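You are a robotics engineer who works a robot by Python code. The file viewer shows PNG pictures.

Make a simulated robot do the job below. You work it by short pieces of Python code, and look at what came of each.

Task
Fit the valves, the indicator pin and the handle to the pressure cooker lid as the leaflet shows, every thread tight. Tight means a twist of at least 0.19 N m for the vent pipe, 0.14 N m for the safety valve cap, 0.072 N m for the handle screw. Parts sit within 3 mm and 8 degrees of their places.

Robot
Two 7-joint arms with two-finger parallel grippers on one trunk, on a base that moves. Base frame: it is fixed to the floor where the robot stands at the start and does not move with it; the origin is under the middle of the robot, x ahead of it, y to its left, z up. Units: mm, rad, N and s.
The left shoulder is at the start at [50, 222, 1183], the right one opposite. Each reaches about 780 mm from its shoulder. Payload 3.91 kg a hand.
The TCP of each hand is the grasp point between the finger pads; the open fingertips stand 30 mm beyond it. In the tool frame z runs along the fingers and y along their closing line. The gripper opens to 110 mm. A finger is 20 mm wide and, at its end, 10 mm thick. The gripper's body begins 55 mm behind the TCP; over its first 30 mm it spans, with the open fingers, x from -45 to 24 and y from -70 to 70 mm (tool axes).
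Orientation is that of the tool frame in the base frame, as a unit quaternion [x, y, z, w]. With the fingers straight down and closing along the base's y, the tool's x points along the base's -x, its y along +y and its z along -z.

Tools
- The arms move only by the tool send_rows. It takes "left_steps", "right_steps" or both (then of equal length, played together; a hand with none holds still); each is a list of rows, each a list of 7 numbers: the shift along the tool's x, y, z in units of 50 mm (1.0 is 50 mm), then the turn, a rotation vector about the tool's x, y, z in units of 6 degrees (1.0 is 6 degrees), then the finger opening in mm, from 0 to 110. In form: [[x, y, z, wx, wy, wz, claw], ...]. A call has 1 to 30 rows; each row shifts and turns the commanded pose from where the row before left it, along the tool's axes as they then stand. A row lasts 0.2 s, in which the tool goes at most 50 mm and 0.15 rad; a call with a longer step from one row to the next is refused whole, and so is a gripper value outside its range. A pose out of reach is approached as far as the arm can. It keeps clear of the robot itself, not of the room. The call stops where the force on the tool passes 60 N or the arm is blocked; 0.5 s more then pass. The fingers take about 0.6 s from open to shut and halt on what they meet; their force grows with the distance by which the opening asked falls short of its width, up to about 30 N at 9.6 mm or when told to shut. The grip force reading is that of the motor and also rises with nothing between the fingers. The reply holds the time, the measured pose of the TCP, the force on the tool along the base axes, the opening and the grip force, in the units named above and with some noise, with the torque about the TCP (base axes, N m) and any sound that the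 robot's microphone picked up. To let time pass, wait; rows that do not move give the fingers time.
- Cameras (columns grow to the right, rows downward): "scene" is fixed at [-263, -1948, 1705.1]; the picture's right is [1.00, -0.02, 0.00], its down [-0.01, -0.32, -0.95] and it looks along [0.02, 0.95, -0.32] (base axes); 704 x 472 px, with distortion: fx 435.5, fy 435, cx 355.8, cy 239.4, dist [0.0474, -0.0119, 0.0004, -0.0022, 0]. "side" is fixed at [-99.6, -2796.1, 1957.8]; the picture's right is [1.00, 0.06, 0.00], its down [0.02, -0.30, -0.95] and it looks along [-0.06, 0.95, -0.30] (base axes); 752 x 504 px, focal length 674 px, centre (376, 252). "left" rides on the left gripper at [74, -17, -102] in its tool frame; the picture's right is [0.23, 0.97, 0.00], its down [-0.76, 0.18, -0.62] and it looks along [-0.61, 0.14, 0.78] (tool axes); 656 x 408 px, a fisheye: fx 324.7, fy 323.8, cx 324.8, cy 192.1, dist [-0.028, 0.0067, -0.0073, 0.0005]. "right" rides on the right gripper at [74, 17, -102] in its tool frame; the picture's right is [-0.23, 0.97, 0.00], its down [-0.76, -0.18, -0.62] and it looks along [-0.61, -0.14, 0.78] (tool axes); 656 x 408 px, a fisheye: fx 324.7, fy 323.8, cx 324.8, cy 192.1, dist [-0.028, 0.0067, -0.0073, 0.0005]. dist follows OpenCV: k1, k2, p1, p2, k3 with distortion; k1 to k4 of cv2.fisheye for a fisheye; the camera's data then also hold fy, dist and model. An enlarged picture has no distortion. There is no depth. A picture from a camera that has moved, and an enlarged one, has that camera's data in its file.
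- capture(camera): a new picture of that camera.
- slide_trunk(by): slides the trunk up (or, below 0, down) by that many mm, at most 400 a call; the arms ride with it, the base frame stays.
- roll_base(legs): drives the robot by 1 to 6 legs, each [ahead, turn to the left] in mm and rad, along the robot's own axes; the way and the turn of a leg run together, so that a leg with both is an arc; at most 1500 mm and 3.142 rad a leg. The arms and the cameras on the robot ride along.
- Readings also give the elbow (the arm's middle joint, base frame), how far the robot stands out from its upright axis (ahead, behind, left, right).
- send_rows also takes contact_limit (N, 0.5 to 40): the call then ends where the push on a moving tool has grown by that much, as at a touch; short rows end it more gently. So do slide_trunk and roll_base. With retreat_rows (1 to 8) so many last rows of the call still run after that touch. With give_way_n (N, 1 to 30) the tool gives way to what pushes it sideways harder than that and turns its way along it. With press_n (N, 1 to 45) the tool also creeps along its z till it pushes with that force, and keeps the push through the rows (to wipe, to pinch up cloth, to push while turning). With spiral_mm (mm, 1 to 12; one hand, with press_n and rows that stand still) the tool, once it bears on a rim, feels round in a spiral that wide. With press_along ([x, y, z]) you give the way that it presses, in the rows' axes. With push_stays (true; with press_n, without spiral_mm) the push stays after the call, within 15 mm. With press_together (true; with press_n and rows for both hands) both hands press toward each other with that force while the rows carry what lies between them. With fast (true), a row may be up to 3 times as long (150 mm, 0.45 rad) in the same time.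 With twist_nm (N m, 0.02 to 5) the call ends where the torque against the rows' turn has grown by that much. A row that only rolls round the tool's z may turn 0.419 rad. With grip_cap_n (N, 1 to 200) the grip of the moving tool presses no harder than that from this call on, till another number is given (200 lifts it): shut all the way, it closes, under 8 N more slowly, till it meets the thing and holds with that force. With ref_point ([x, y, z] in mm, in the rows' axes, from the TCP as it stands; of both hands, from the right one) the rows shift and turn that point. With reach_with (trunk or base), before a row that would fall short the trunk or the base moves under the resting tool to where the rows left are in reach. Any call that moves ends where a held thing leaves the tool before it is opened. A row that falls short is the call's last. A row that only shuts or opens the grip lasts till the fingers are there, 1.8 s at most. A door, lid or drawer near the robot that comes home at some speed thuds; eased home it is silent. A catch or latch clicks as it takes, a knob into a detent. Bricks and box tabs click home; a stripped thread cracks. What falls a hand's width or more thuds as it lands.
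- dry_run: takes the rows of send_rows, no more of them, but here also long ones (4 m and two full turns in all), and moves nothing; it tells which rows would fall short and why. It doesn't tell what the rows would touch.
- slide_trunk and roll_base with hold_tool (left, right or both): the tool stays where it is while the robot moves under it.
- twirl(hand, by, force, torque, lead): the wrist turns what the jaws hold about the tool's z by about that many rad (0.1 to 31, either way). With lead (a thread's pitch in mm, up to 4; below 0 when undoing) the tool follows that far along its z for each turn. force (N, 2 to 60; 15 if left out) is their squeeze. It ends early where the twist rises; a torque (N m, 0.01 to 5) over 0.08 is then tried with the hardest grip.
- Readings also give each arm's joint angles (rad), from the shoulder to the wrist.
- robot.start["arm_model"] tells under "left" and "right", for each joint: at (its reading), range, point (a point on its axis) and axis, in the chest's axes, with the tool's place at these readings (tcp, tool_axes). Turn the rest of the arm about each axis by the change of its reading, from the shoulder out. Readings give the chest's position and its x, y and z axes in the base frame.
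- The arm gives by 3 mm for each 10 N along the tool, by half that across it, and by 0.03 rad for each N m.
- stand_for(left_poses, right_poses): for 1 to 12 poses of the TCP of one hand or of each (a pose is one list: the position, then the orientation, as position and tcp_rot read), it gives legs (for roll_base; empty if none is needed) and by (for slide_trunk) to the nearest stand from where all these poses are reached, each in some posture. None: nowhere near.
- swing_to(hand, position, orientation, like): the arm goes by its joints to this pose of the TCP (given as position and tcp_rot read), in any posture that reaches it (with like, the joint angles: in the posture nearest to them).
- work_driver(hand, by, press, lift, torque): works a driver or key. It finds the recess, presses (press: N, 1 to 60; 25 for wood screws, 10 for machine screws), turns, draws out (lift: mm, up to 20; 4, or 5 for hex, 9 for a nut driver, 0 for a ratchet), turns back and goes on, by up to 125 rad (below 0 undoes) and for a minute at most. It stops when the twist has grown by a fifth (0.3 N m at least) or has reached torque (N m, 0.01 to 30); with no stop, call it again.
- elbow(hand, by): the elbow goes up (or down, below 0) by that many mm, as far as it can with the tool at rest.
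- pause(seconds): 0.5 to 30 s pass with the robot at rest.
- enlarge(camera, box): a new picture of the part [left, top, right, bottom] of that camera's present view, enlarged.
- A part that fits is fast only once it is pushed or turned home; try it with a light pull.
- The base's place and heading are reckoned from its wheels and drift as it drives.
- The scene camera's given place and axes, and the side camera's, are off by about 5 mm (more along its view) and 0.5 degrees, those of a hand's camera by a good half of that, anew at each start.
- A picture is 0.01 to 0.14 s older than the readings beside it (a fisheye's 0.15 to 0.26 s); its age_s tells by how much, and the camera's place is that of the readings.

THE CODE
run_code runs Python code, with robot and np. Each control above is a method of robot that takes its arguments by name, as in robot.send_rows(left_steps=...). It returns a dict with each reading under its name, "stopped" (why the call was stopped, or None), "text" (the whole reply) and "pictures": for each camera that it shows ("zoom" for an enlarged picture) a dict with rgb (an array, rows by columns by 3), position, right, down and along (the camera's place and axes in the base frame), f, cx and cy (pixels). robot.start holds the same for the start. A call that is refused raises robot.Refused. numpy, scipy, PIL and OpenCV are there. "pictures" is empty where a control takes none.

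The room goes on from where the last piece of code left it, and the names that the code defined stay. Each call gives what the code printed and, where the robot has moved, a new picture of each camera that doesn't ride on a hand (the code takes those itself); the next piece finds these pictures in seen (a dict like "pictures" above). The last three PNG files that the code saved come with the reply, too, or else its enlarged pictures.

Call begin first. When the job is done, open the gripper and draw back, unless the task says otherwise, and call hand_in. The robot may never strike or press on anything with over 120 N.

Request:
begin()

```text
The code runs in /workdir/runs/start0.
time: 0.0
left_position: [334.2, 228.4, 1201.1]
left_tcp_rot: [-0.001, 1.0, 0.0, 0.001]
left_force: [0.4, -0.3, -0.8]
left_moment: [-0.02, 0.04, -0.03]
left_finger_gap: 109.8
left_gripper_force: 0.0
left_joint angles: [-0.351, 2.288, 0.84, 1.997, 2.325, -1.583, 0.86]
left_elbow: [136.1, 435.7, 1374.2]
right_position: [401.4, -34.5, 1185.6]
right_tcp_rot: [0.0, 1.0, 0.0, 0.0]
right_force: [0.1, -1.6, 0.9]
right_moment: [0.0, -0.02, 0.03]
right_finger_gap: 109.9
right_gripper_force: 0.1
right_joint angles: [1.789, 0.278, -1.197, 1.566, -1.342, 1.995, -1.765]
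right_elbow: [332.5, -287.4, 1253.5]
trunk travel left (down, up): [-425.0, 57.0]
robot x, y, heading: [6.5, -0.9, -0.002]
stands out: [447.0, 293.0, 510.0, 352.0]
chest position: [-0.2, -1.3, 1183.7]
chest axes: [[1.0, 0.0, 0.0], [0.0, 1.0, 0.0], [0.0, 0.0, 1.0]]
at 0 s; pictures: scene, side
```

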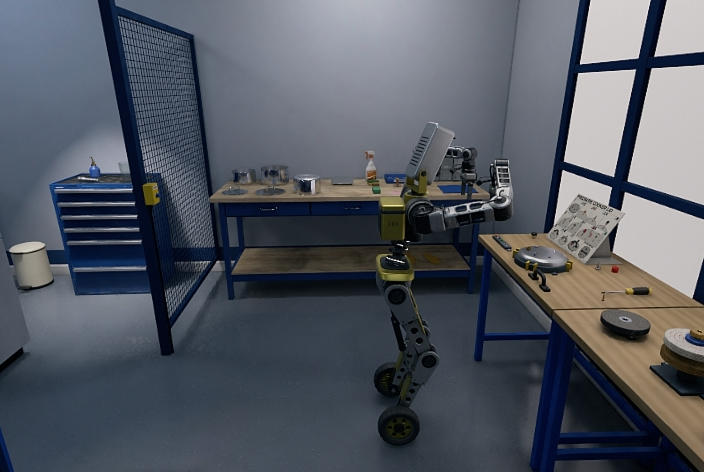

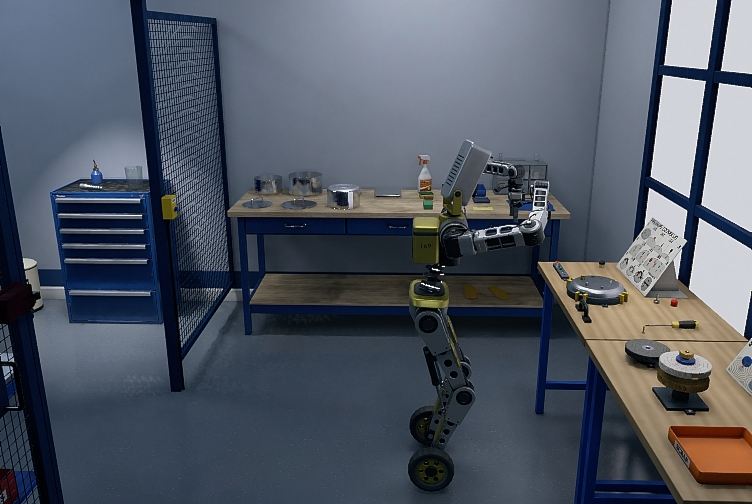

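```python
from PIL import Image
import json
def save(pic,name): Image.fromarray(np.asarray(pic['rgb']).astype(np.uint8)).save(name)
print({k:v for k,v in robot.start.items() if k not in('pictures','text')})
z=robot.enlarge(camera='scene',box=[480,180,680,320]); save(z['pictures']['zoom'],'a.png')
print({k:v for k,v in z['pictures']['zoom'].items() if k!='rgb'}, z['pictures']['zoom']['rgb'].shape)
l=robot.capture(camera='left'); r=robot.capture(camera='right')
print({k:v for k,v in l['pictures']['left'].items() if k!='rgb'})
save(l['pictures']['left'],'l.png'); save(r['pictures']['right'],'r.png')
```

```text
{'stopped': None, 'time': 0.0, 'left_position': [334.2, 228.4, 1201.1], 'left_tcp_rot': [-0.001, 1.0, 0.0, 0.001], 'left_force': [0.4, -0.3, -0.8], 'left_moment': [-0.02, 0.04, -0.03], 'left_finger_gap': 109.8, 'left_gripper_force': 0.0, 'left_joint angles': [-0.351, 2.288, 0.84, 1.997, 2.325, -1.583, 0.86], 'left_elbow': [136.1, 435.7, 1374.2], 'right_position': [401.4, -34.5, 1185.6], 'right_tcp_rot': [0.0, 1.0, 0.0, 0.0], 'right_force': [0.1, -1.6, 0.9], 'right_moment': [0.0, -0.02, 0.03], 'right_finger_gap': 109.9, 'right_gripper_force': 0.1, 'right_joint angles': [1.789, 0.278, -1.197, 1.566, -1.342, 1.995, -1.765], 'right_elbow': [332.5, -287.4, 1253.5], 'trunk travel left (down, up)': [-425.0, 57.0], 'robot x, y, heading': [6.5, -0.9, -0.002], 'stands out': [447.0, 293.0, 510.0, 352.0], 'chest position': [-0.2, -1.3, 1183.7], 'chest axes': [[1.0, 0.0, 0.0], [0.0, 1.0, 0.0], [0.0, 0.0, 1.0]], 'arm_model': {'left': {'at': [-0.35168, 2.28882, 0.83881, 1.99683, 2.32408, -1.58319, 0.8608], 'range': [[-1.15192, 2.96706], [-0.40143, 2.56563], [-2.56563, 2.56563], [0.03491, 2.51327], [-2.86234, 2.86234], [-2.00713, 2.00713], [-3.00197, 3.00197]], 'point': [[50.0, 157.8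, 0.0], [50.0, 222.2, 0.0], [70.2, 289.5, 55.1], [133.8, 436.6, 189.7], [205.0, 376.5, 204.7], [332.9, 228.3, 207.5], [333.0, 228.2, 152.5]], 'axis': [[0.0, -1.0, 0.0], [0.9388, 0.0, -0.3444], [-0.2266, -0.7531, -0.6177], [0.525, 0.4398, -0.7287], [-0.6534, 0.7569, -0.014], [-0.7569, -0.6535, -0.0009], [-0.0017, 0.0006, 1.0]], 'slides': [False, False, False, False, False, False, False], 'tcp': [333.3, 228.1, 17.5], 'tool_axes': [[-1.0, -0.0021, -0.0017], [-0.0021, 1.0, -0.0006], [0.0017, -0.0006, -1.0]]}, 'right': {'at': [1.78896, 0.27821, -1.19799, 1.56591, -1.34268, 1.99526, -1.76453], 'range': [[-1.15192, 2.96706], [-0.40143, 2.56563], [-2.56563, 2.56563], [0.03491, 2.51327], [-2.86234, 2.86234], [-2.00713, 2.00713], [-3.00197, 3.00197]], 'point': [[50.0, -157.8, 0.0], [50.0, -222.2, 0.0], [133.8, -246.8, 18.6], [332.8, -286.0, 70.2], [367.7, -209.2, 112.2], [402.1, -34.1, 192.9], [402.1, -34.1, 137.9]], 'axis': [[0.0, -1.0, 0.0], [0.2165, 0.0, -0.9763], [0.9388, -0.2746, 0.2081], [-0.2992, -0.3502, 0.8876], [0.1754, 0.8942, 0.4119], [-0.9813, 0.1925, 0.0], [0.0, 0.0, -1.0]], 'slides': [False, False, False, False, False, False, False], 'tcp': [402.1, -34.1, 2.9], 'tool_axes': [[-1.0, 0.0, 0.0], [0.0, 1.0, 0.0], [0.0, 0.0, -1.0]]}}}
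{'position': array([ -263. , -1948. ,  1705.1]), 'right': array([ 0.9998, -0.0211,  0.    ]), 'down': array([-0.0068, -0.3229, -0.9464]), 'along': array([ 0.02  ,  0.9462, -0.3229]), 'f': 1476.7, 'cx': -398.4, 'cy': 200.9, 'age_s': 0.043} (474, 704, 3)
{'position': array([ 259.5,  210. , 1303.4]), 'right': array([-0.2305,  0.9731, -0.0011]), 'down': array([0.7604, 0.1808, 0.6239]), 'along': array([ 0.6072,  0.1429, -0.7815]), 'f': 324.7, 'cx': 324.8, 'cy': 192.1, 'fy': 323.8, 'dist': array([-0.028 ,  0.0067, -0.0073,  0.0005]), 'model': 'fisheye', 'age_s': 0.186}
at 0 s; pictures: a.png, l.png, r.png
```

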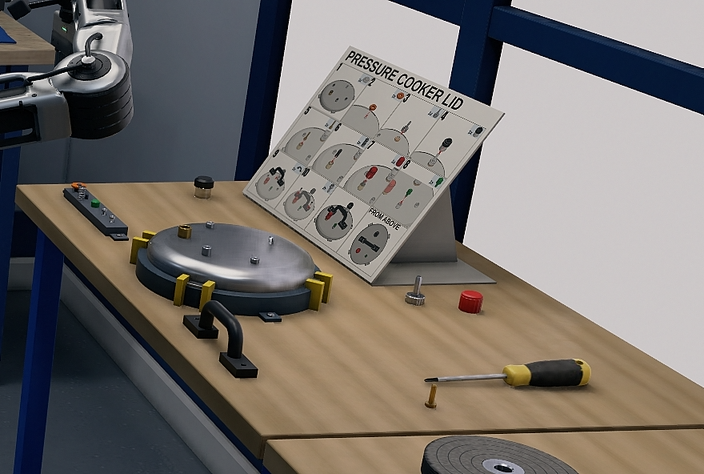

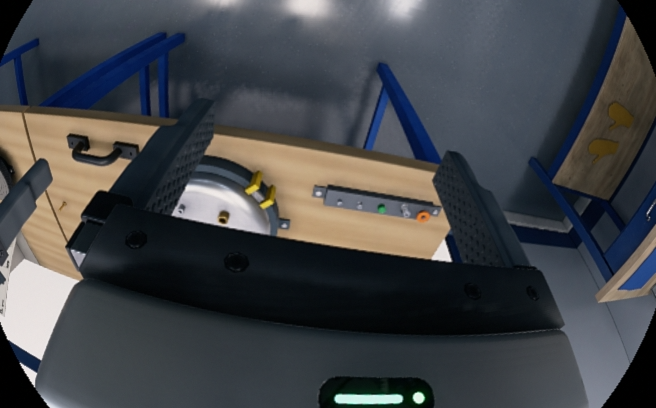

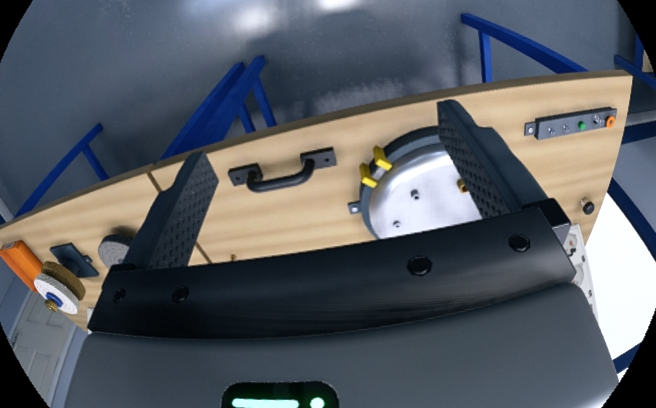

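```python
z=robot.enlarge(camera='scene',box=[545,190,635,265]); save(z['pictures']['zoom'],'a.png')
z=robot.enlarge(camera='side',box=[610,210,700,300]); save(z['pictures']['zoom'],'b.png')
z=robot.enlarge(camera='scene',box=[485,225,580,295]); save(z['pictures']['zoom'],'c.png')
```

```text
at 0 s; pictures: a.png, b.png, c.png
```

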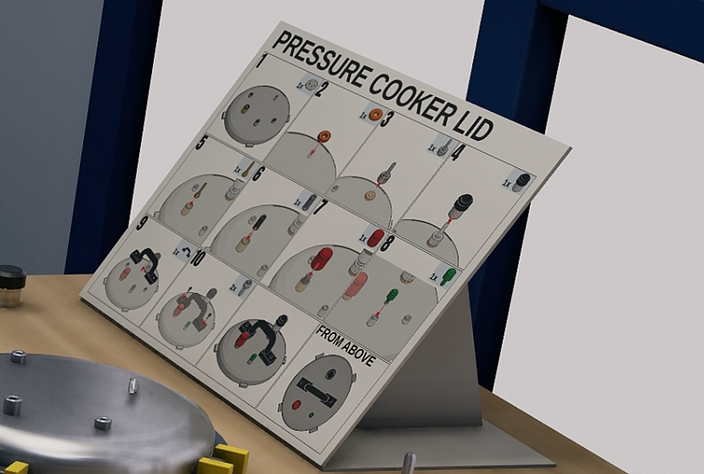

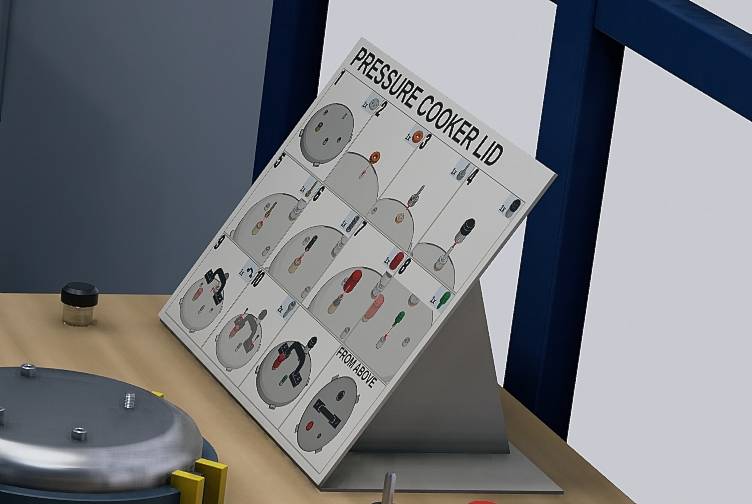

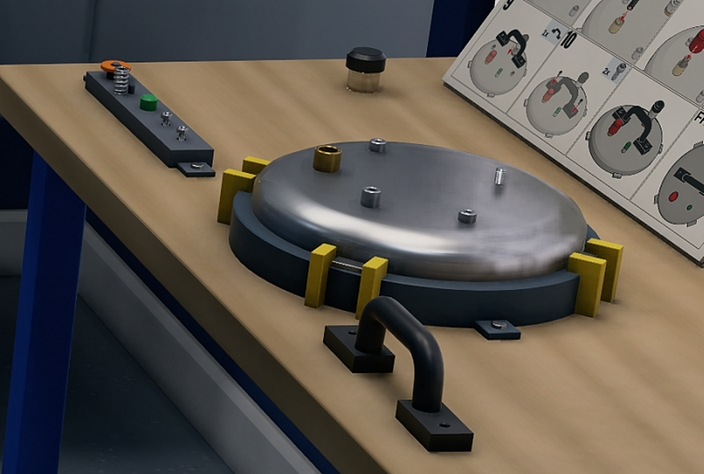

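```python
import cv2
from scipy.spatial.transform import Rotation as Rot
def ray(pic,u,v):
    f=pic['f']; fy=pic.get('fy',f)
    K=np.array([[f,0,pic['cx']],[0,fy,pic['cy']],[0,0,1.]])
    pt=np.array([[[u,v]]],float)
    if 'dist' in pic and pic.get('dist') is not None:
        if pic.get('model')=='fisheye': x,y=cv2.fisheye.undistortPoints(pt,K,np.array(pic['dist'],float))[0,0]
        else: x,y=cv2.undistortPoints(pt,K,np.array(pic['dist'],float))[0,0]
    else: x,y=(u-pic['cx'])/f,(v-pic['cy'])/fy
    d=x*np.array(pic['right'])+y*np.array(pic['down'])+np.array(pic['along'])
    return np.array(pic['position'],float),d/np.linalg.norm(d)
def proj(pic,P):
    P=np.atleast_2d(np.array(P,float))-np.array(pic['position'])
    c=np.stack([P@np.array(pic['right']),P@np.array(pic['down']),P@np.array(pic['along'])],1)
    f=pic['f']; fy=pic.get('fy',f)
    K=np.array([[f,0,pic['cx']],[0,fy,pic['cy']],[0,0,1.]])
    if pic.get('dist') is not None:
        if pic.get('model')=='fisheye': return cv2.fisheye.projectPoints(c[None],np.zeros(3),np.zeros(3),K,np.array(pic['dist'],float))[0][0]
        return cv2.projectPoints(c,np.zeros(3),np.zeros(3),K,np.array(pic['dist'],float))[0][:,0]
    return np.stack([f*c[:,0]/c[:,2]+pic['cx'],fy*c[:,1]/c[:,2]+pic['cy']],1)
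def tri(rays):
    A=np.zeros((3,3));b=np.zeros(3)
    for o,d in rays:
        M=np.eye(3)-np.outer(d,d);A+=M;b+=M@o
    p=np.linalg.solve(A,b)
    return p,[round(float(np.linalg.norm(np.cross(p-o,d))),2) for o,d in rays]
def onz(pic,u,v,z):
    o,d=ray(pic,u,v); return o+d*(z-o[2])/d[2]
np.set_printoptions(precision=2,suppress=True,linewidth=160)
L0=l['pictures']['left'];R0=r['pictures']['right']
Zc=z['pictures']['zoom']
print('brass',tri([ray(L0,224,216),ray(R0,463,185),ray(Zc,327,149)]))
print('green',tri([ray(L0,382,210),ray(R0,582,126),ray(Zc,148,98)]))
print('orange',tri([ray(L0,423,216),ray(R0,611,122),ray(Zc,114,66)]))
print('weight',tri([ray(R0,589,207),ray(Zc,366,55)]))
print('ear',tri([ray(R0,355,208),ray(Zc,498,325)]))
print('hole1',tri([ray(R0,415,193),ray(Zc,371,190)]))
S=robot.start['pictures']
print(S['scene'].keys())
for n,(u,v) in dict(leafL=(547,238),leafR=(585,263),red=(614,271),pipe=(598,270),screw=(602,300),sdtip=(601,293),sdend=(648,293),handle=(545,290),corner=(479,234),corner2=(553,311)).items():
    print(n,onz(S['scene'],u,v,850))
```

```text
brass (array([645.51, 124.39, 935.58]), [11.75, 10.68, 20.02])
green (array([604.56, 386.35, 891.09]), [8.94, 11.13, 16.76])
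orange (array([600.94, 465.52, 894.16]), [9.63, 9.17, 16.69])
weight (array([822.94, 468.87, 899.89]), [16.91, 16.91])
ear (array([708.78, -52.77, 874.95]), [12.02, 12.02])
hole1 (array([646.54,  42.15, 940.03]), [14.57, 14.57])
dict_keys(['position', 'right', 'down', 'along', 'f', 'cx', 'cy', 'fy', 'dist', 'model', 'age_s', 'rgb'])
leafL [957.54 560.18 850.  ]
leafR [975.74 152.63 850.  ]
red [1062.72   45.38  850.  ]
pipe [991.44  59.02 850.  ]
screw [ 828.44 -268.19  850.  ]
sdtip [ 861.89 -200.52  850.  ]
sdend [1066.68 -202.28  850.  ]
handle [ 629.27 -167.41  850.  ]
corner [568.06 646.98 850.  ]
corner2 [ 576.08 -364.2   850.  ]
at 0 s; pictures: none, as the robot has not moved
```

```python
ST={}
def upd(r):
    for k,v in r.items():
        if k not in('pictures','text'): ST[k]=v
    return r
upd(robot.start)
def pose(h): return np.array(ST[h+'_position'],float),Rot.from_quat(ST[h+'_tcp_rot'])
GAP={'left':110,'right':110}
RD=Rot.from_quat([0,1,0,0])
def Rdown(yaw=0,tilt=0):
    # yaw about base z (deg); tilt: fingers swung toward the tool's -x (deg)
    return Rot.from_euler('z',yaw,degrees=True)*Rot.from_euler('y',-tilt,degrees=True)*RD
def mkrows(p0,R0,p1,R1,gap,step=40,astep=0.13,n=None):
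    p0=np.array(p0,float);p1=np.array(p1,float)
    rv=(R0.inv()*R1).as_rotvec()
    if n is None: n=max(1,int(np.ceil(np.linalg.norm(p1-p0)/step)),int(np.ceil(np.linalg.norm(rv)/astep)))
    rows=[]
    for i in range(n):
        Ri=R0*Rot.from_rotvec(rv*i/n)
        d=Ri.inv().apply((p1-p0)/n)
        rows.append([*(d/50),*(rv/n/np.radians(6)),gap])
    return [[float(x) for x in r] for r in rows]
def brief(h):
    print(h,'p',ST[h+'_position'],'q',ST[h+'_tcp_rot'],'F',ST[h+'_force'],'M',ST[h+'_moment'],'gap',ST[h+'_finger_gap'],'gf',ST[h+'_gripper_force'],'stop',ST['stopped'])
def send(h,rows,**kw):
    r=upd(robot.send_rows(**{h+'_steps':rows},**kw)); GAP[h]=rows[-1][6]; return r
def goto(h,p=None,R=None,gap=None,step=40,astep=0.13,quiet=False,**kw):
    p0,R0=pose(h)
    if p is None:p=p0
    if R is None:R=R0
    if gap is None: gap=GAP[h]
    rows=mkrows(p0,R0,p,R,gap,step,astep)
    for i in range(0,len(rows),30):
        r=send(h,rows[i:i+30],**kw)
        if r['stopped']: print(r['text']);break
    if not quiet: brief(h)
    return r
def dry(h,p,R):
    p0,R0=pose(h)
    return robot.dry_run(**{h+'_steps':mkrows(p0,R0,p,R,GAP[h])})['text']
def cap(h):
    r=robot.capture(camera=h); upd(r); return r['pictures'][h]
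def zoom(h,box):
    return robot.enlarge(camera=h,box=[float(b) for b in box])['pictures']['zoom']
print(dry('left',[600,300,1250],Rdown(0,30)))
print(robot.capture(camera='left')['text'])
```

```text
every row is in reach
taken
at 0 s; pictures: scene, side
```

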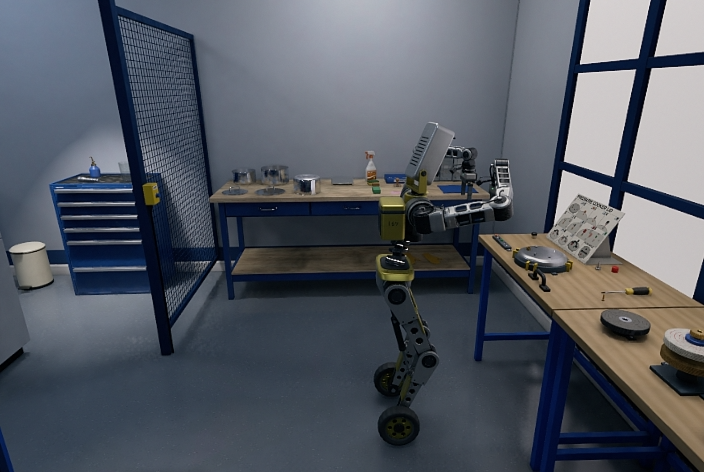

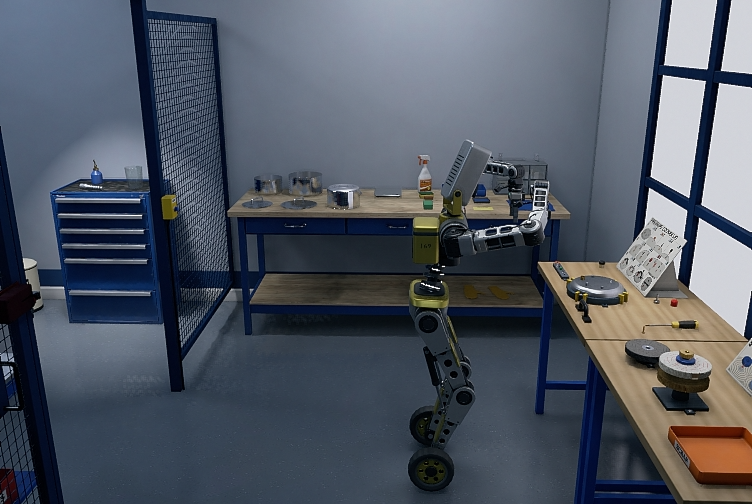

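```python
r=goto('left',[680,330,1200],Rdown(0,35)); print(r['text'])
L=cap('left'); Image.fromarray(L['rgb'][::-1,::-1]).save('l.png')
```

```text
left p [675.9, 328.3, 1200.0] q [0.0, 0.953, 0.002, 0.301] F [0.7, 0.0, -0.1] M [0.01, 0.01, -0.01] gap 109.8 gf 0.1 stop None
time: 2.8
left_position: [675.9, 328.3, 1200.0]
left_tcp_rot: [0.0, 0.953, 0.002, 0.301]
left_force: [0.7, 0.0, -0.1]
left_moment: [0.01, 0.01, -0.01]
left_finger_gap: 109.8
left_gripper_force: 0.1
left_joint angles: [-1.147, 2.564, 1.312, 0.806, 1.707, -1.203, 0.222]
left_elbow: [288.1, 370.0, 1287.3]
right_position: [401.1, -34.6, 1185.8]
right_tcp_rot: [0.0, 1.0, 0.0, 0.0]
right_force: [-0.1, 0.1, 0.1]
right_moment: [0.01, 0.01, 0.0]
right_finger_gap: 109.9
right_gripper_force: 0.1
right_joint angles: [1.791, 0.278, -1.197, 1.564, -1.342, 1.997, -1.765]
right_elbow: [332.5, -287.4, 1253.5]
left joints allow a turn about the tool's z of: [0.0, 0.0]
trunk travel left (down, up): [-425.0, 57.0]
robot x, y, heading: [6.5, -0.9, -0.002]
stands out: [700.0, 293.0, 432.0, 352.0]
chest position: [-0.4, 1.3, 1182.5]
chest axes: [[1.0, 0.0, 0.0002], [0.0, 1.0, 0.0001], [-0.0002, -0.0001, 1.0]]
at 3 s; pictures: scene, side, l.png
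```

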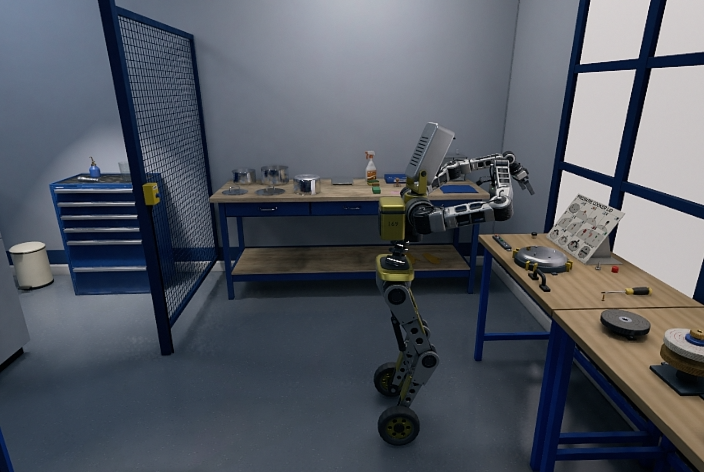

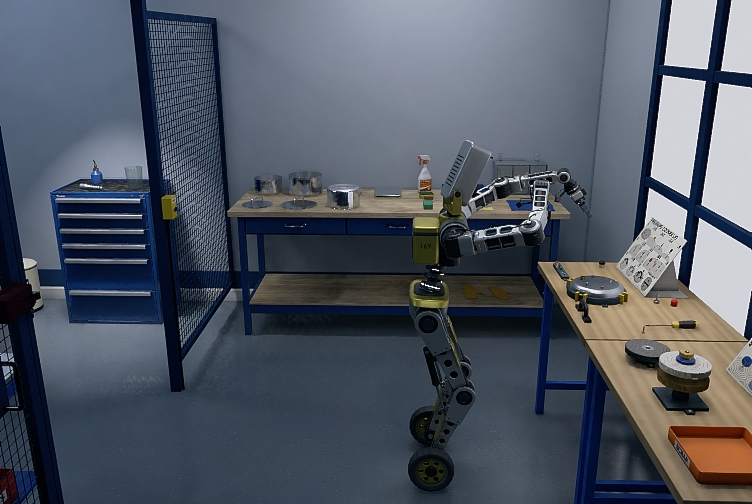

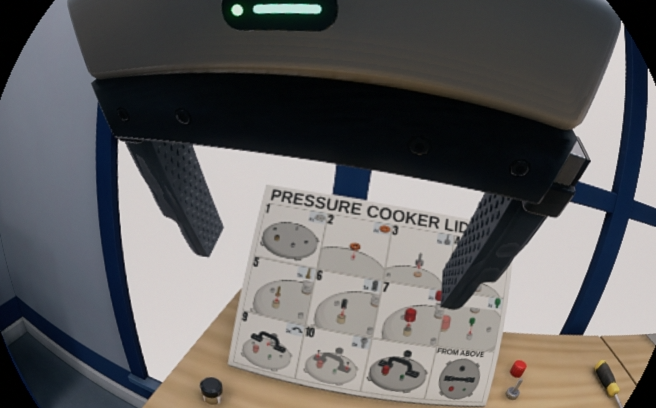

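```python
def zr(h,box,name):
    # box given in the 180-deg rotated picture
    l,t,r_,b=box
    Z=zoom(h,[656-r_,408-b,656-l,408-t]); Image.fromarray(Z['rgb'][::-1,::-1]).save(name); return Z
Z=zr('left',[250,195,400,290],'a.png'); print(Z['rgb'].shape)
zr('left',[235,250,385,345],'b.png')
zr('left',[225,310,385,400],'c.png')
```

```text
(656, 656, 3)
at 3 s; pictures: a.png, b.png, c.png
```

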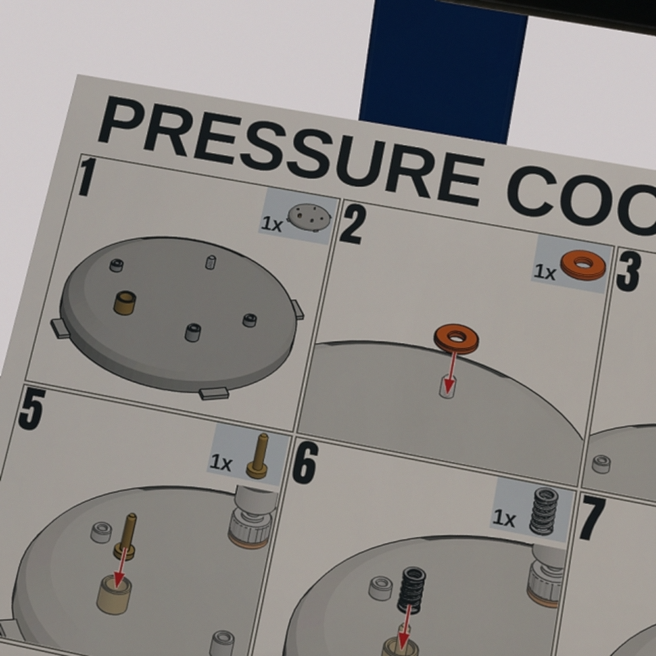

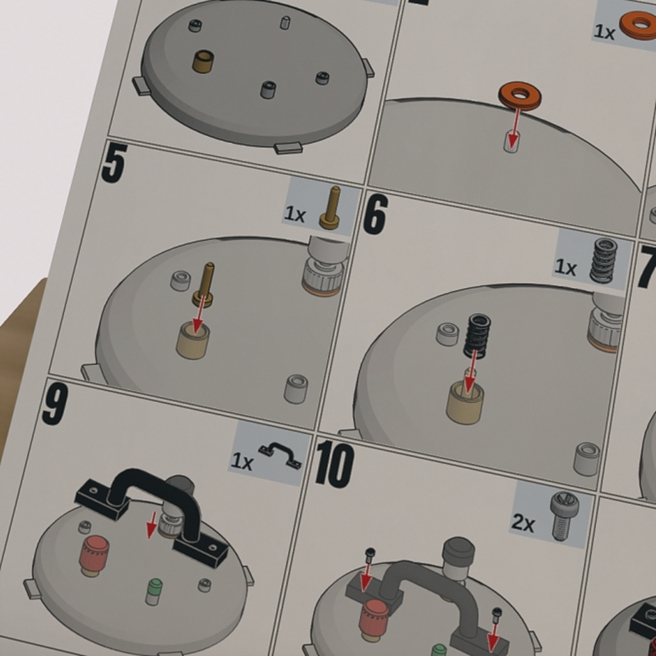

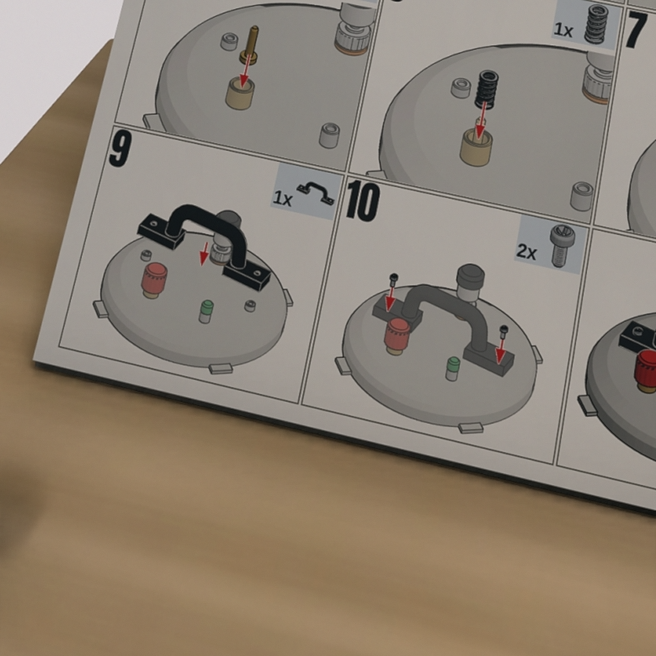

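```python
r=goto('left',[660,230,1190],Rdown(0,35))
L=cap('left'); Image.fromarray(L['rgb'][::-1,::-1]).save('l.png')
zr('left',[290,190,430,300],'a.png');zr('left',[290,290,430,400],'b.png')
```

```text
left p [670.2, 297.5, 1194.7] q [0.0, 0.953, -0.002, 0.302] F [0.1, -0.4, 0.2] M [0.0, 0.0, -0.02] gap 109.8 gf 0.0 stop None
at 4 s; pictures: scene, side, l.png, a.png, b.png
```

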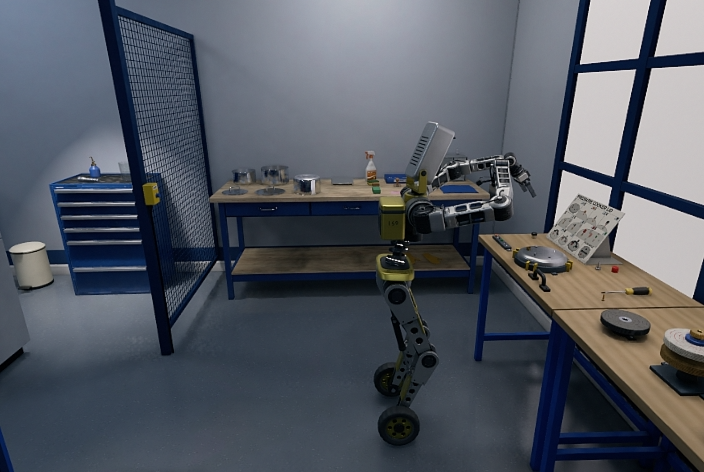

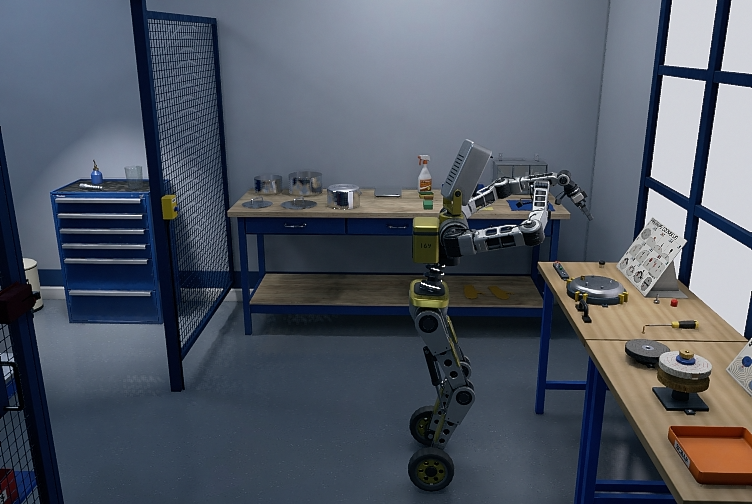

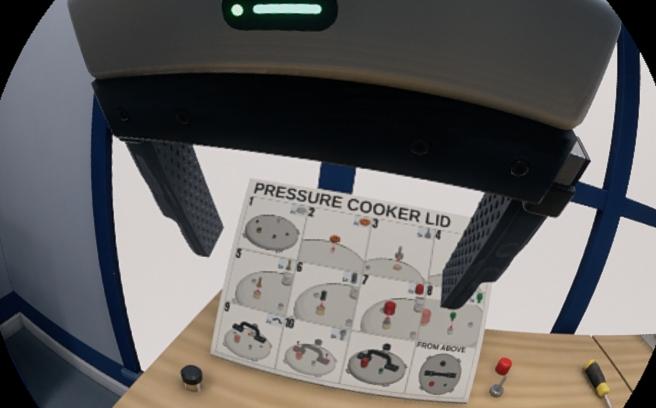

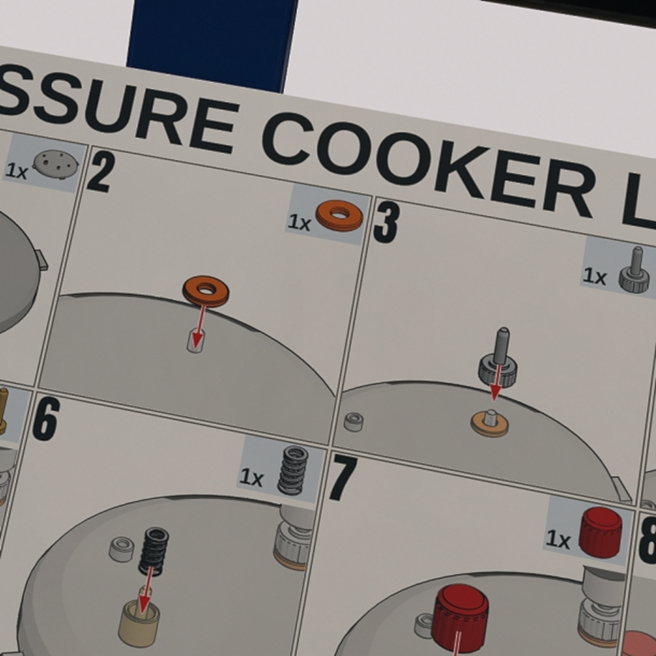

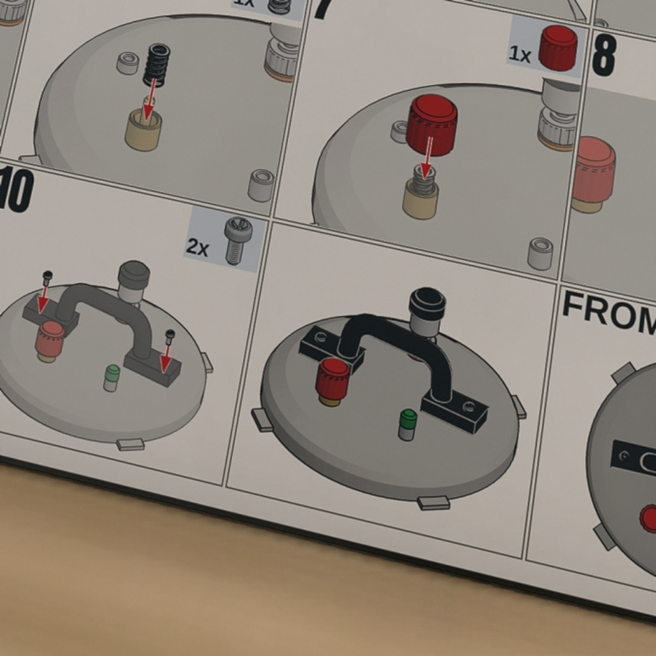

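```python
AM=robot.start['arm_model']
def fk(h,q,all=False):
    m=AM[h]; R=Rot.identity(); t=np.zeros(3); pts=[]
    for i in range(7):
        a=np.array(m['axis'][i]);a=a/np.linalg.norm(a);p=np.array(m['point'][i])
        pts.append(R.apply(p)+t)
        Ri=Rot.from_rotvec(a*(q[i]-m['at'][i])); ti=p-Ri.apply(p)
        t=R.apply(ti)+t; R=R*Ri
    P=R.apply(m['tcp'])+t; RR=R*Rot.from_matrix(np.array(m['tool_axes']).T)
    return (P,RR,np.array(pts)) if all else (P,RR)
from scipy.optimize import least_squares
def chest(): return np.array(ST['chest position']),Rot.from_matrix(np.array(ST['chest axes']).T)
def ik(h,p,R,q0,ch=None,w=0.0):
    c,Rc=ch if ch is not None else chest()
    pl=Rc.inv().apply(np.array(p,float)-c); Rl=Rc.inv()*R
    rg=np.array(AM[h]['range']); mid=rg.mean(1); half=(rg[:,1]-rg[:,0])/2
    q0=np.clip(q0,rg[:,0]+1e-3,rg[:,1]-1e-3)
    def f(q):
        P,RR=fk(h,q); return np.r_[(P-pl),200*(RR.inv()*Rl).as_rotvec(),0.3*(q-q0),w*((q-mid)/half)**4]
    s=least_squares(f,q0,bounds=(rg[:,0],rg[:,1]))
    return s.x,float(np.linalg.norm(s.fun[:6]))
for h in('left','right'):
    P,RR=fk(h,ST[h+'_joint angles']); print(P+chest()[0],RR.as_quat(),ST[h+'_position'])
rng=np.random.default_rng(0)
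rg=np.array(AM['left']['range'])
for k in range(10):
    q,e=ik('left',[640,230,1190],Rdown(0,35),rng.uniform(rg[:,0],rg[:,1]),w=3)
    print(q,round(e,1),fk('left',q,True)[2][3]+chest()[0])
```

```text
[ 670.38  297.46 1197.17] [-0.    0.95 -0.    0.3 ] [670.2, 297.5, 1194.7]
[ 401.68  -33.54 1187.51] [-0.  1.  0.  0.] [401.4, -34.5, 1185.4]
[ 2.22  0.34 -2.57  0.81 -0.5   1.03  3.  ] 63.8 [ 285.73  311.4  1345.03]
[ 2.31 -0.4   2.41  1.19 -2.06 -0.92 -0.57] 0.1 [ 265.35  118.57 1363.6 ]
[ 2.31 -0.4   2.41  1.19 -2.06 -0.92 -0.57] 0.1 [ 265.36  118.57 1363.59]
[-0.77  2.57  0.57  1.22 -0.55  0.72  3.  ] 78.3 [ 240.42  375.76 1356.42]
[ 1.33  0.14 -0.07  1.13 -2.86  1.85  3.  ] 44.6 [ 340.96  263.21 1135.74]
[-1.07  2.57  1.24  1.19 -1.51  1.17 -2.52] 0.3 [ 280.8   368.89 1304.73]
[ 1.93  0.6  -1.65  1.19 -1.69  1.3  -2.52] 0.0 [ 290.6   373.79 1275.66]
[ 1.94  0.6  -1.67  1.19 -1.67  1.29 -2.52] 0.0 [ 289.9   373.63 1277.78]
[ 1.95  0.6  -1.68  1.19 -1.67  1.28 -2.52] 0.0 [ 289.47  373.51 1279.06]
[ 1.85  0.6  -1.49  1.19  1.35 -1.37  0.6 ] 0.0 [ 296.62  373.84 1257.39]
at 4 s; pictures: none, as the robot has not moved
```

```python
def swing(h,p,R,like=None):
    kw={} if like is None else {'like':[float(x) for x in like]}
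    r=upd(robot.swing_to(hand=h,position=[float(x) for x in p],orientation=[float(x) for x in R.as_quat()],**kw)); brief(h); print(ST[h+'_joint angles']); return r
r=swing('left',[660,215,1190],Rdown(0,35),[1.85,0.6,-1.49,1.19,1.35,-1.37,0.6])
L=cap('left'); Image.fromarray(L['rgb'][::-1,::-1]).save('l.png')
zr('left',[310,200,450,310],'a.png');zr('left',[310,290,450,400],'b.png')
```

```text
left p [653.5, 218.1, 1187.3] q [0.003, 0.946, -0.013, 0.323] F [0.7, 1.4, -0.7] M [-0.03, -0.06, -0.01] gap 109.8 gf 0.2 stop None
[-1.18, 2.581, 1.438, 1.143, 1.496, -1.216, 0.611]
at 10 s; pictures: scene, side, l.png, a.png, b.png
```

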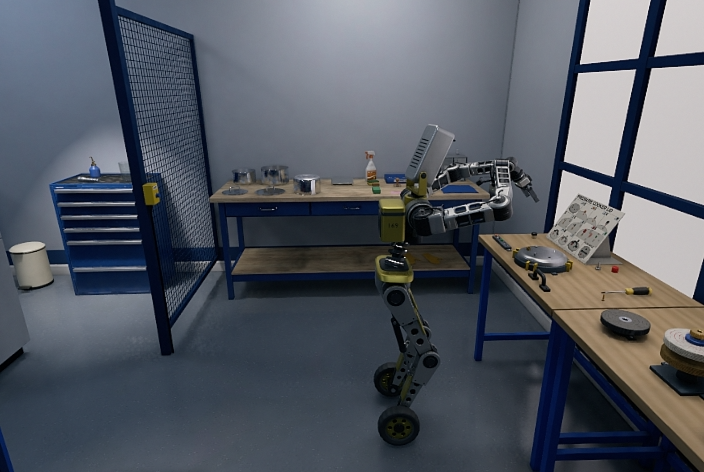

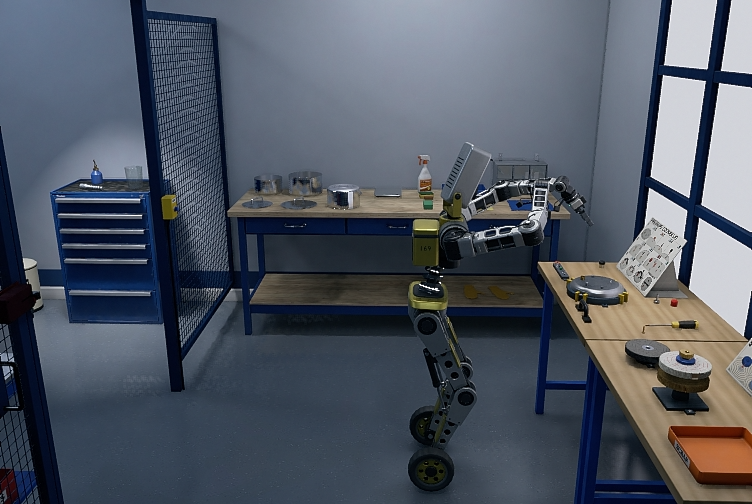

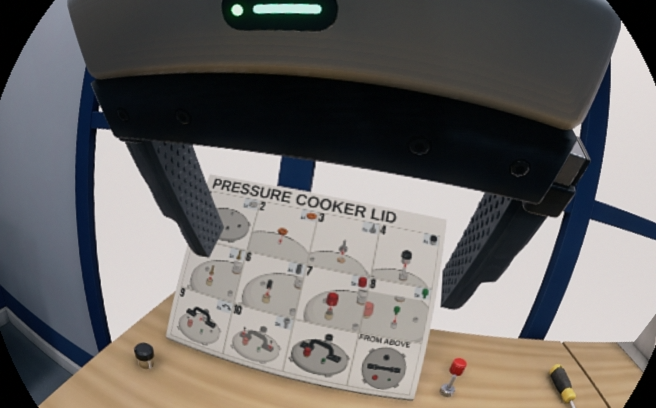

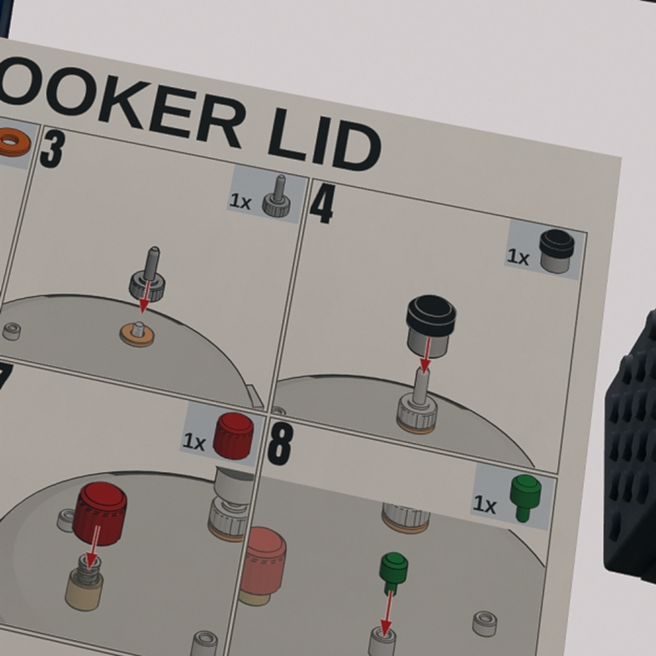

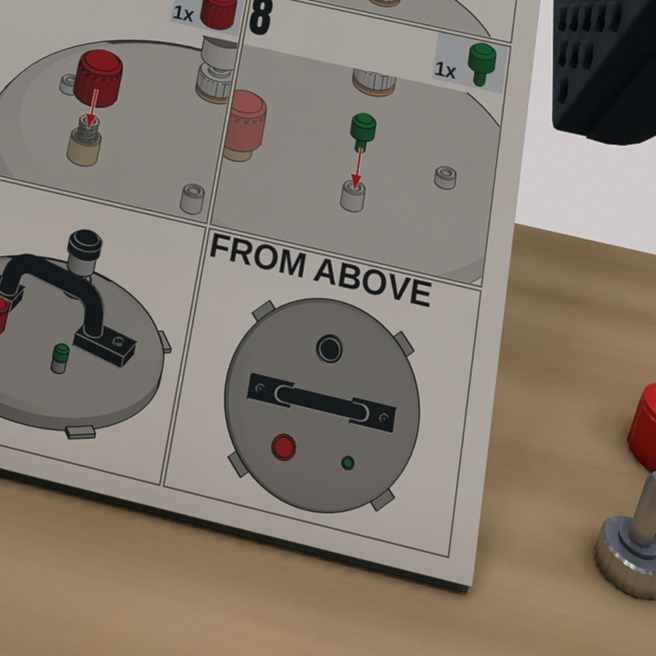

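```python
print(dry('left',[380,520,1150],Rdown(0,0)))
r=goto('left',[380,520,1150],Rdown(0,0)); print(ST['left_joint angles'],ST['left_elbow'])
for q0 in ([0.5,1.2,-0.5,1.6,1.3,-1.5,0.6],[1.5,1.0,-1.3,1.6,1.3,-1.5,0.6],[1.0,1.2,-1.0,1.6,1.3,-1.5,0.6]):
    q,e=ik('left',[380,520,1150],Rdown(0,0),np.array(q0),w=1); print(q,round(e,1),fk('left',q,True)[2][3]+chest()[0])
```

```text
every row is in reach
left p [380.9, 520.1, 1149.6] q [-0.002, 1.0, -0.001, -0.003] F [-0.4, 0.1, 0.0] M [-0.01, 0.03, 0.0] gap 109.8 gf 0.0 stop None
[-0.635, 1.812, 0.969, 1.391, 1.717, -1.92, 0.026] [110.8, 507.9, 1238.6]
[ 2.13  1.36 -1.7   1.39  1.61 -2.01  0.03] 0.0 [ 118.66  508.61 1217.4 ]
[ 2.25  1.36 -1.84  1.39  1.64 -1.98  0.03] 0.0 [ 115.97  508.35 1223.32]
[ 2.2   1.36 -1.78  1.39  1.63 -1.99  0.03] 0.0 [ 117.15  508.49 1220.68]
at 13 s; pictures: scene, side
```

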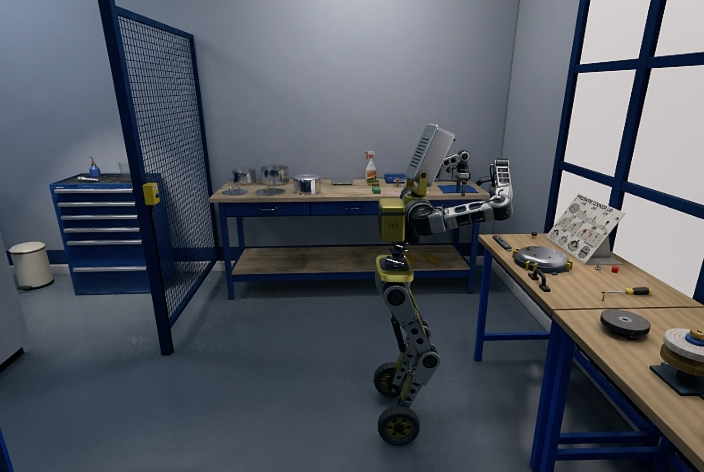

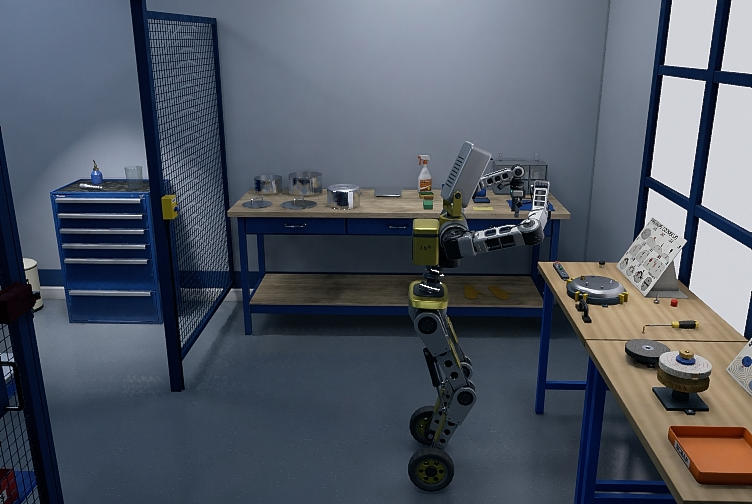

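```python
q,e=ik('left',[380,500,1130],Rdown(0,0),np.array([2.3,1.3,-1.9,1.4,1.6,-1.9,0.03]),w=1); print(q,e)
r=swing('left',[380,500,1130],Rdown(0,0),q); print(r['text'])
```

```text
[ 2.24  1.39 -1.88  1.5   1.67 -1.93  0.11] 0.0066564549064112135
left p [380.9, 500.0, 1129.2] q [0.0, 1.0, 0.0, 0.0] F [-1.1, -0.4, -1.2] M [0.0, 0.02, 0.0] gap 109.8 gf 0.1 stop None
[2.22, 1.393, -1.864, 1.51, 1.665, -1.923, 0.117]
time: 18.8
left_position: [380.9, 500.0, 1129.2]
left_tcp_rot: [0.0, 1.0, 0.0, 0.0]
left_force: [-1.1, -0.4, -1.2]
left_moment: [0.0, 0.02, 0.0]
left_finger_gap: 109.8
left_gripper_force: 0.1
left_joint angles: [2.22, 1.393, -1.864, 1.51, 1.665, -1.923, 0.117]
left_elbow: [109.3, 510.5, 1216.9]
right_position: [401.3, -33.8, 1187.8]
right_tcp_rot: [0.0, 1.0, 0.0, 0.0]
right_force: [0.4, -0.7, 0.4]
right_moment: [0.01, 0.0, -0.02]
right_finger_gap: 109.9
right_gripper_force: 0.1
right_joint angles: [1.803, 0.278, -1.204, 1.557, -1.332, 1.993, -1.77]
right_elbow: [331.3, -281.2, 1256.3]
trunk travel left (down, up): [-418.0, 64.0]
robot x, y, heading: [6.5, -0.9, -0.002]
stands out: [447.0, 293.0, 570.0, 352.0]
chest position: [-0.5, 0.3, 1180.0]
chest axes: [[1.0, 0.0, -0.0001], [0.0, 1.0, 0.0], [0.0001, 0.0, 1.0]]
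at 19 s; pictures: scene, side
```

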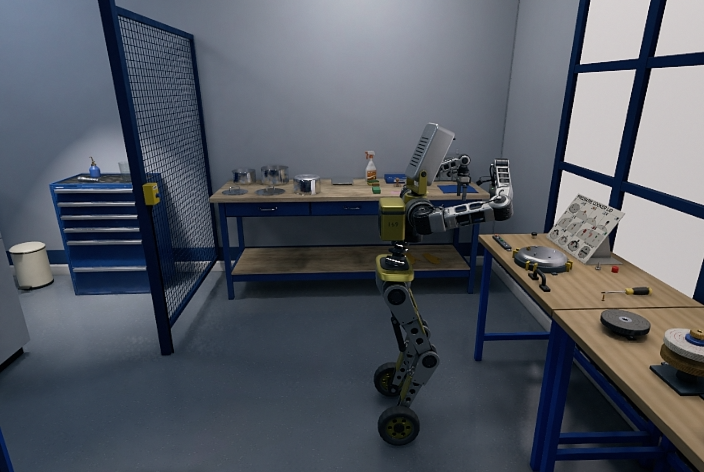

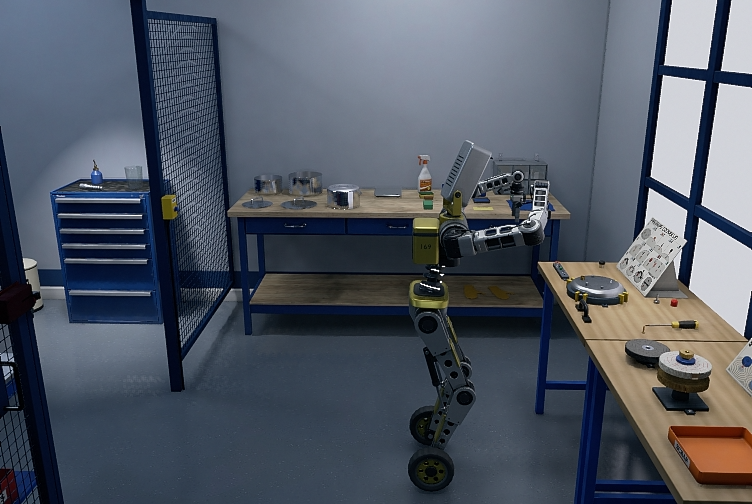

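```python
V={}
r=goto('left',[540,380,1100],Rdown(0,10)); V['a']=cap('left'); save(V['a'],'a.png'); print(ST['left_joint angles'])
r=goto('left',[580,200,1100],Rdown(0,20)); V['b']=cap('left'); save(V['b'],'b.png'); print(ST['left_joint angles'])
r=goto('right',[570,-150,1100],Rdown(0,20)); V['c']=cap('right'); save(V['c'],'c.png'); print(ST['right_joint angles'])
```

```text
left p [539.7, 380.5, 1103.8] q [-0.001, 0.996, -0.002, 0.086] F [-0.5, 0.2, -0.4] M [-0.03, -0.01, -0.03] gap 109.8 gf 0.0 stop None
[2.037, 0.913, -1.944, 1.253, 1.785, -1.496, 0.302]
left p [579.0, 200.0, 1098.9] q [-0.001, 0.985, 0.001, 0.174] F [0.4, -0.7, -0.5] M [-0.04, 0.05, -0.02] gap 109.8 gf 0.0 stop None
[1.986, 0.607, -1.916, 1.398, 1.679, -1.278, 0.764]
right p [569.4, -151.0, 1100.2] q [-0.002, 0.985, 0.0, 0.174] F [-0.2, -0.3, 0.3] M [0.0, 0.0, -0.01] gap 109.9 gf 0.1 stop None
[1.745, 0.543, -1.522, 1.421, -1.712, 1.506, -2.269]
at 24 s; pictures: scene, side, a.png, b.png, c.png
```

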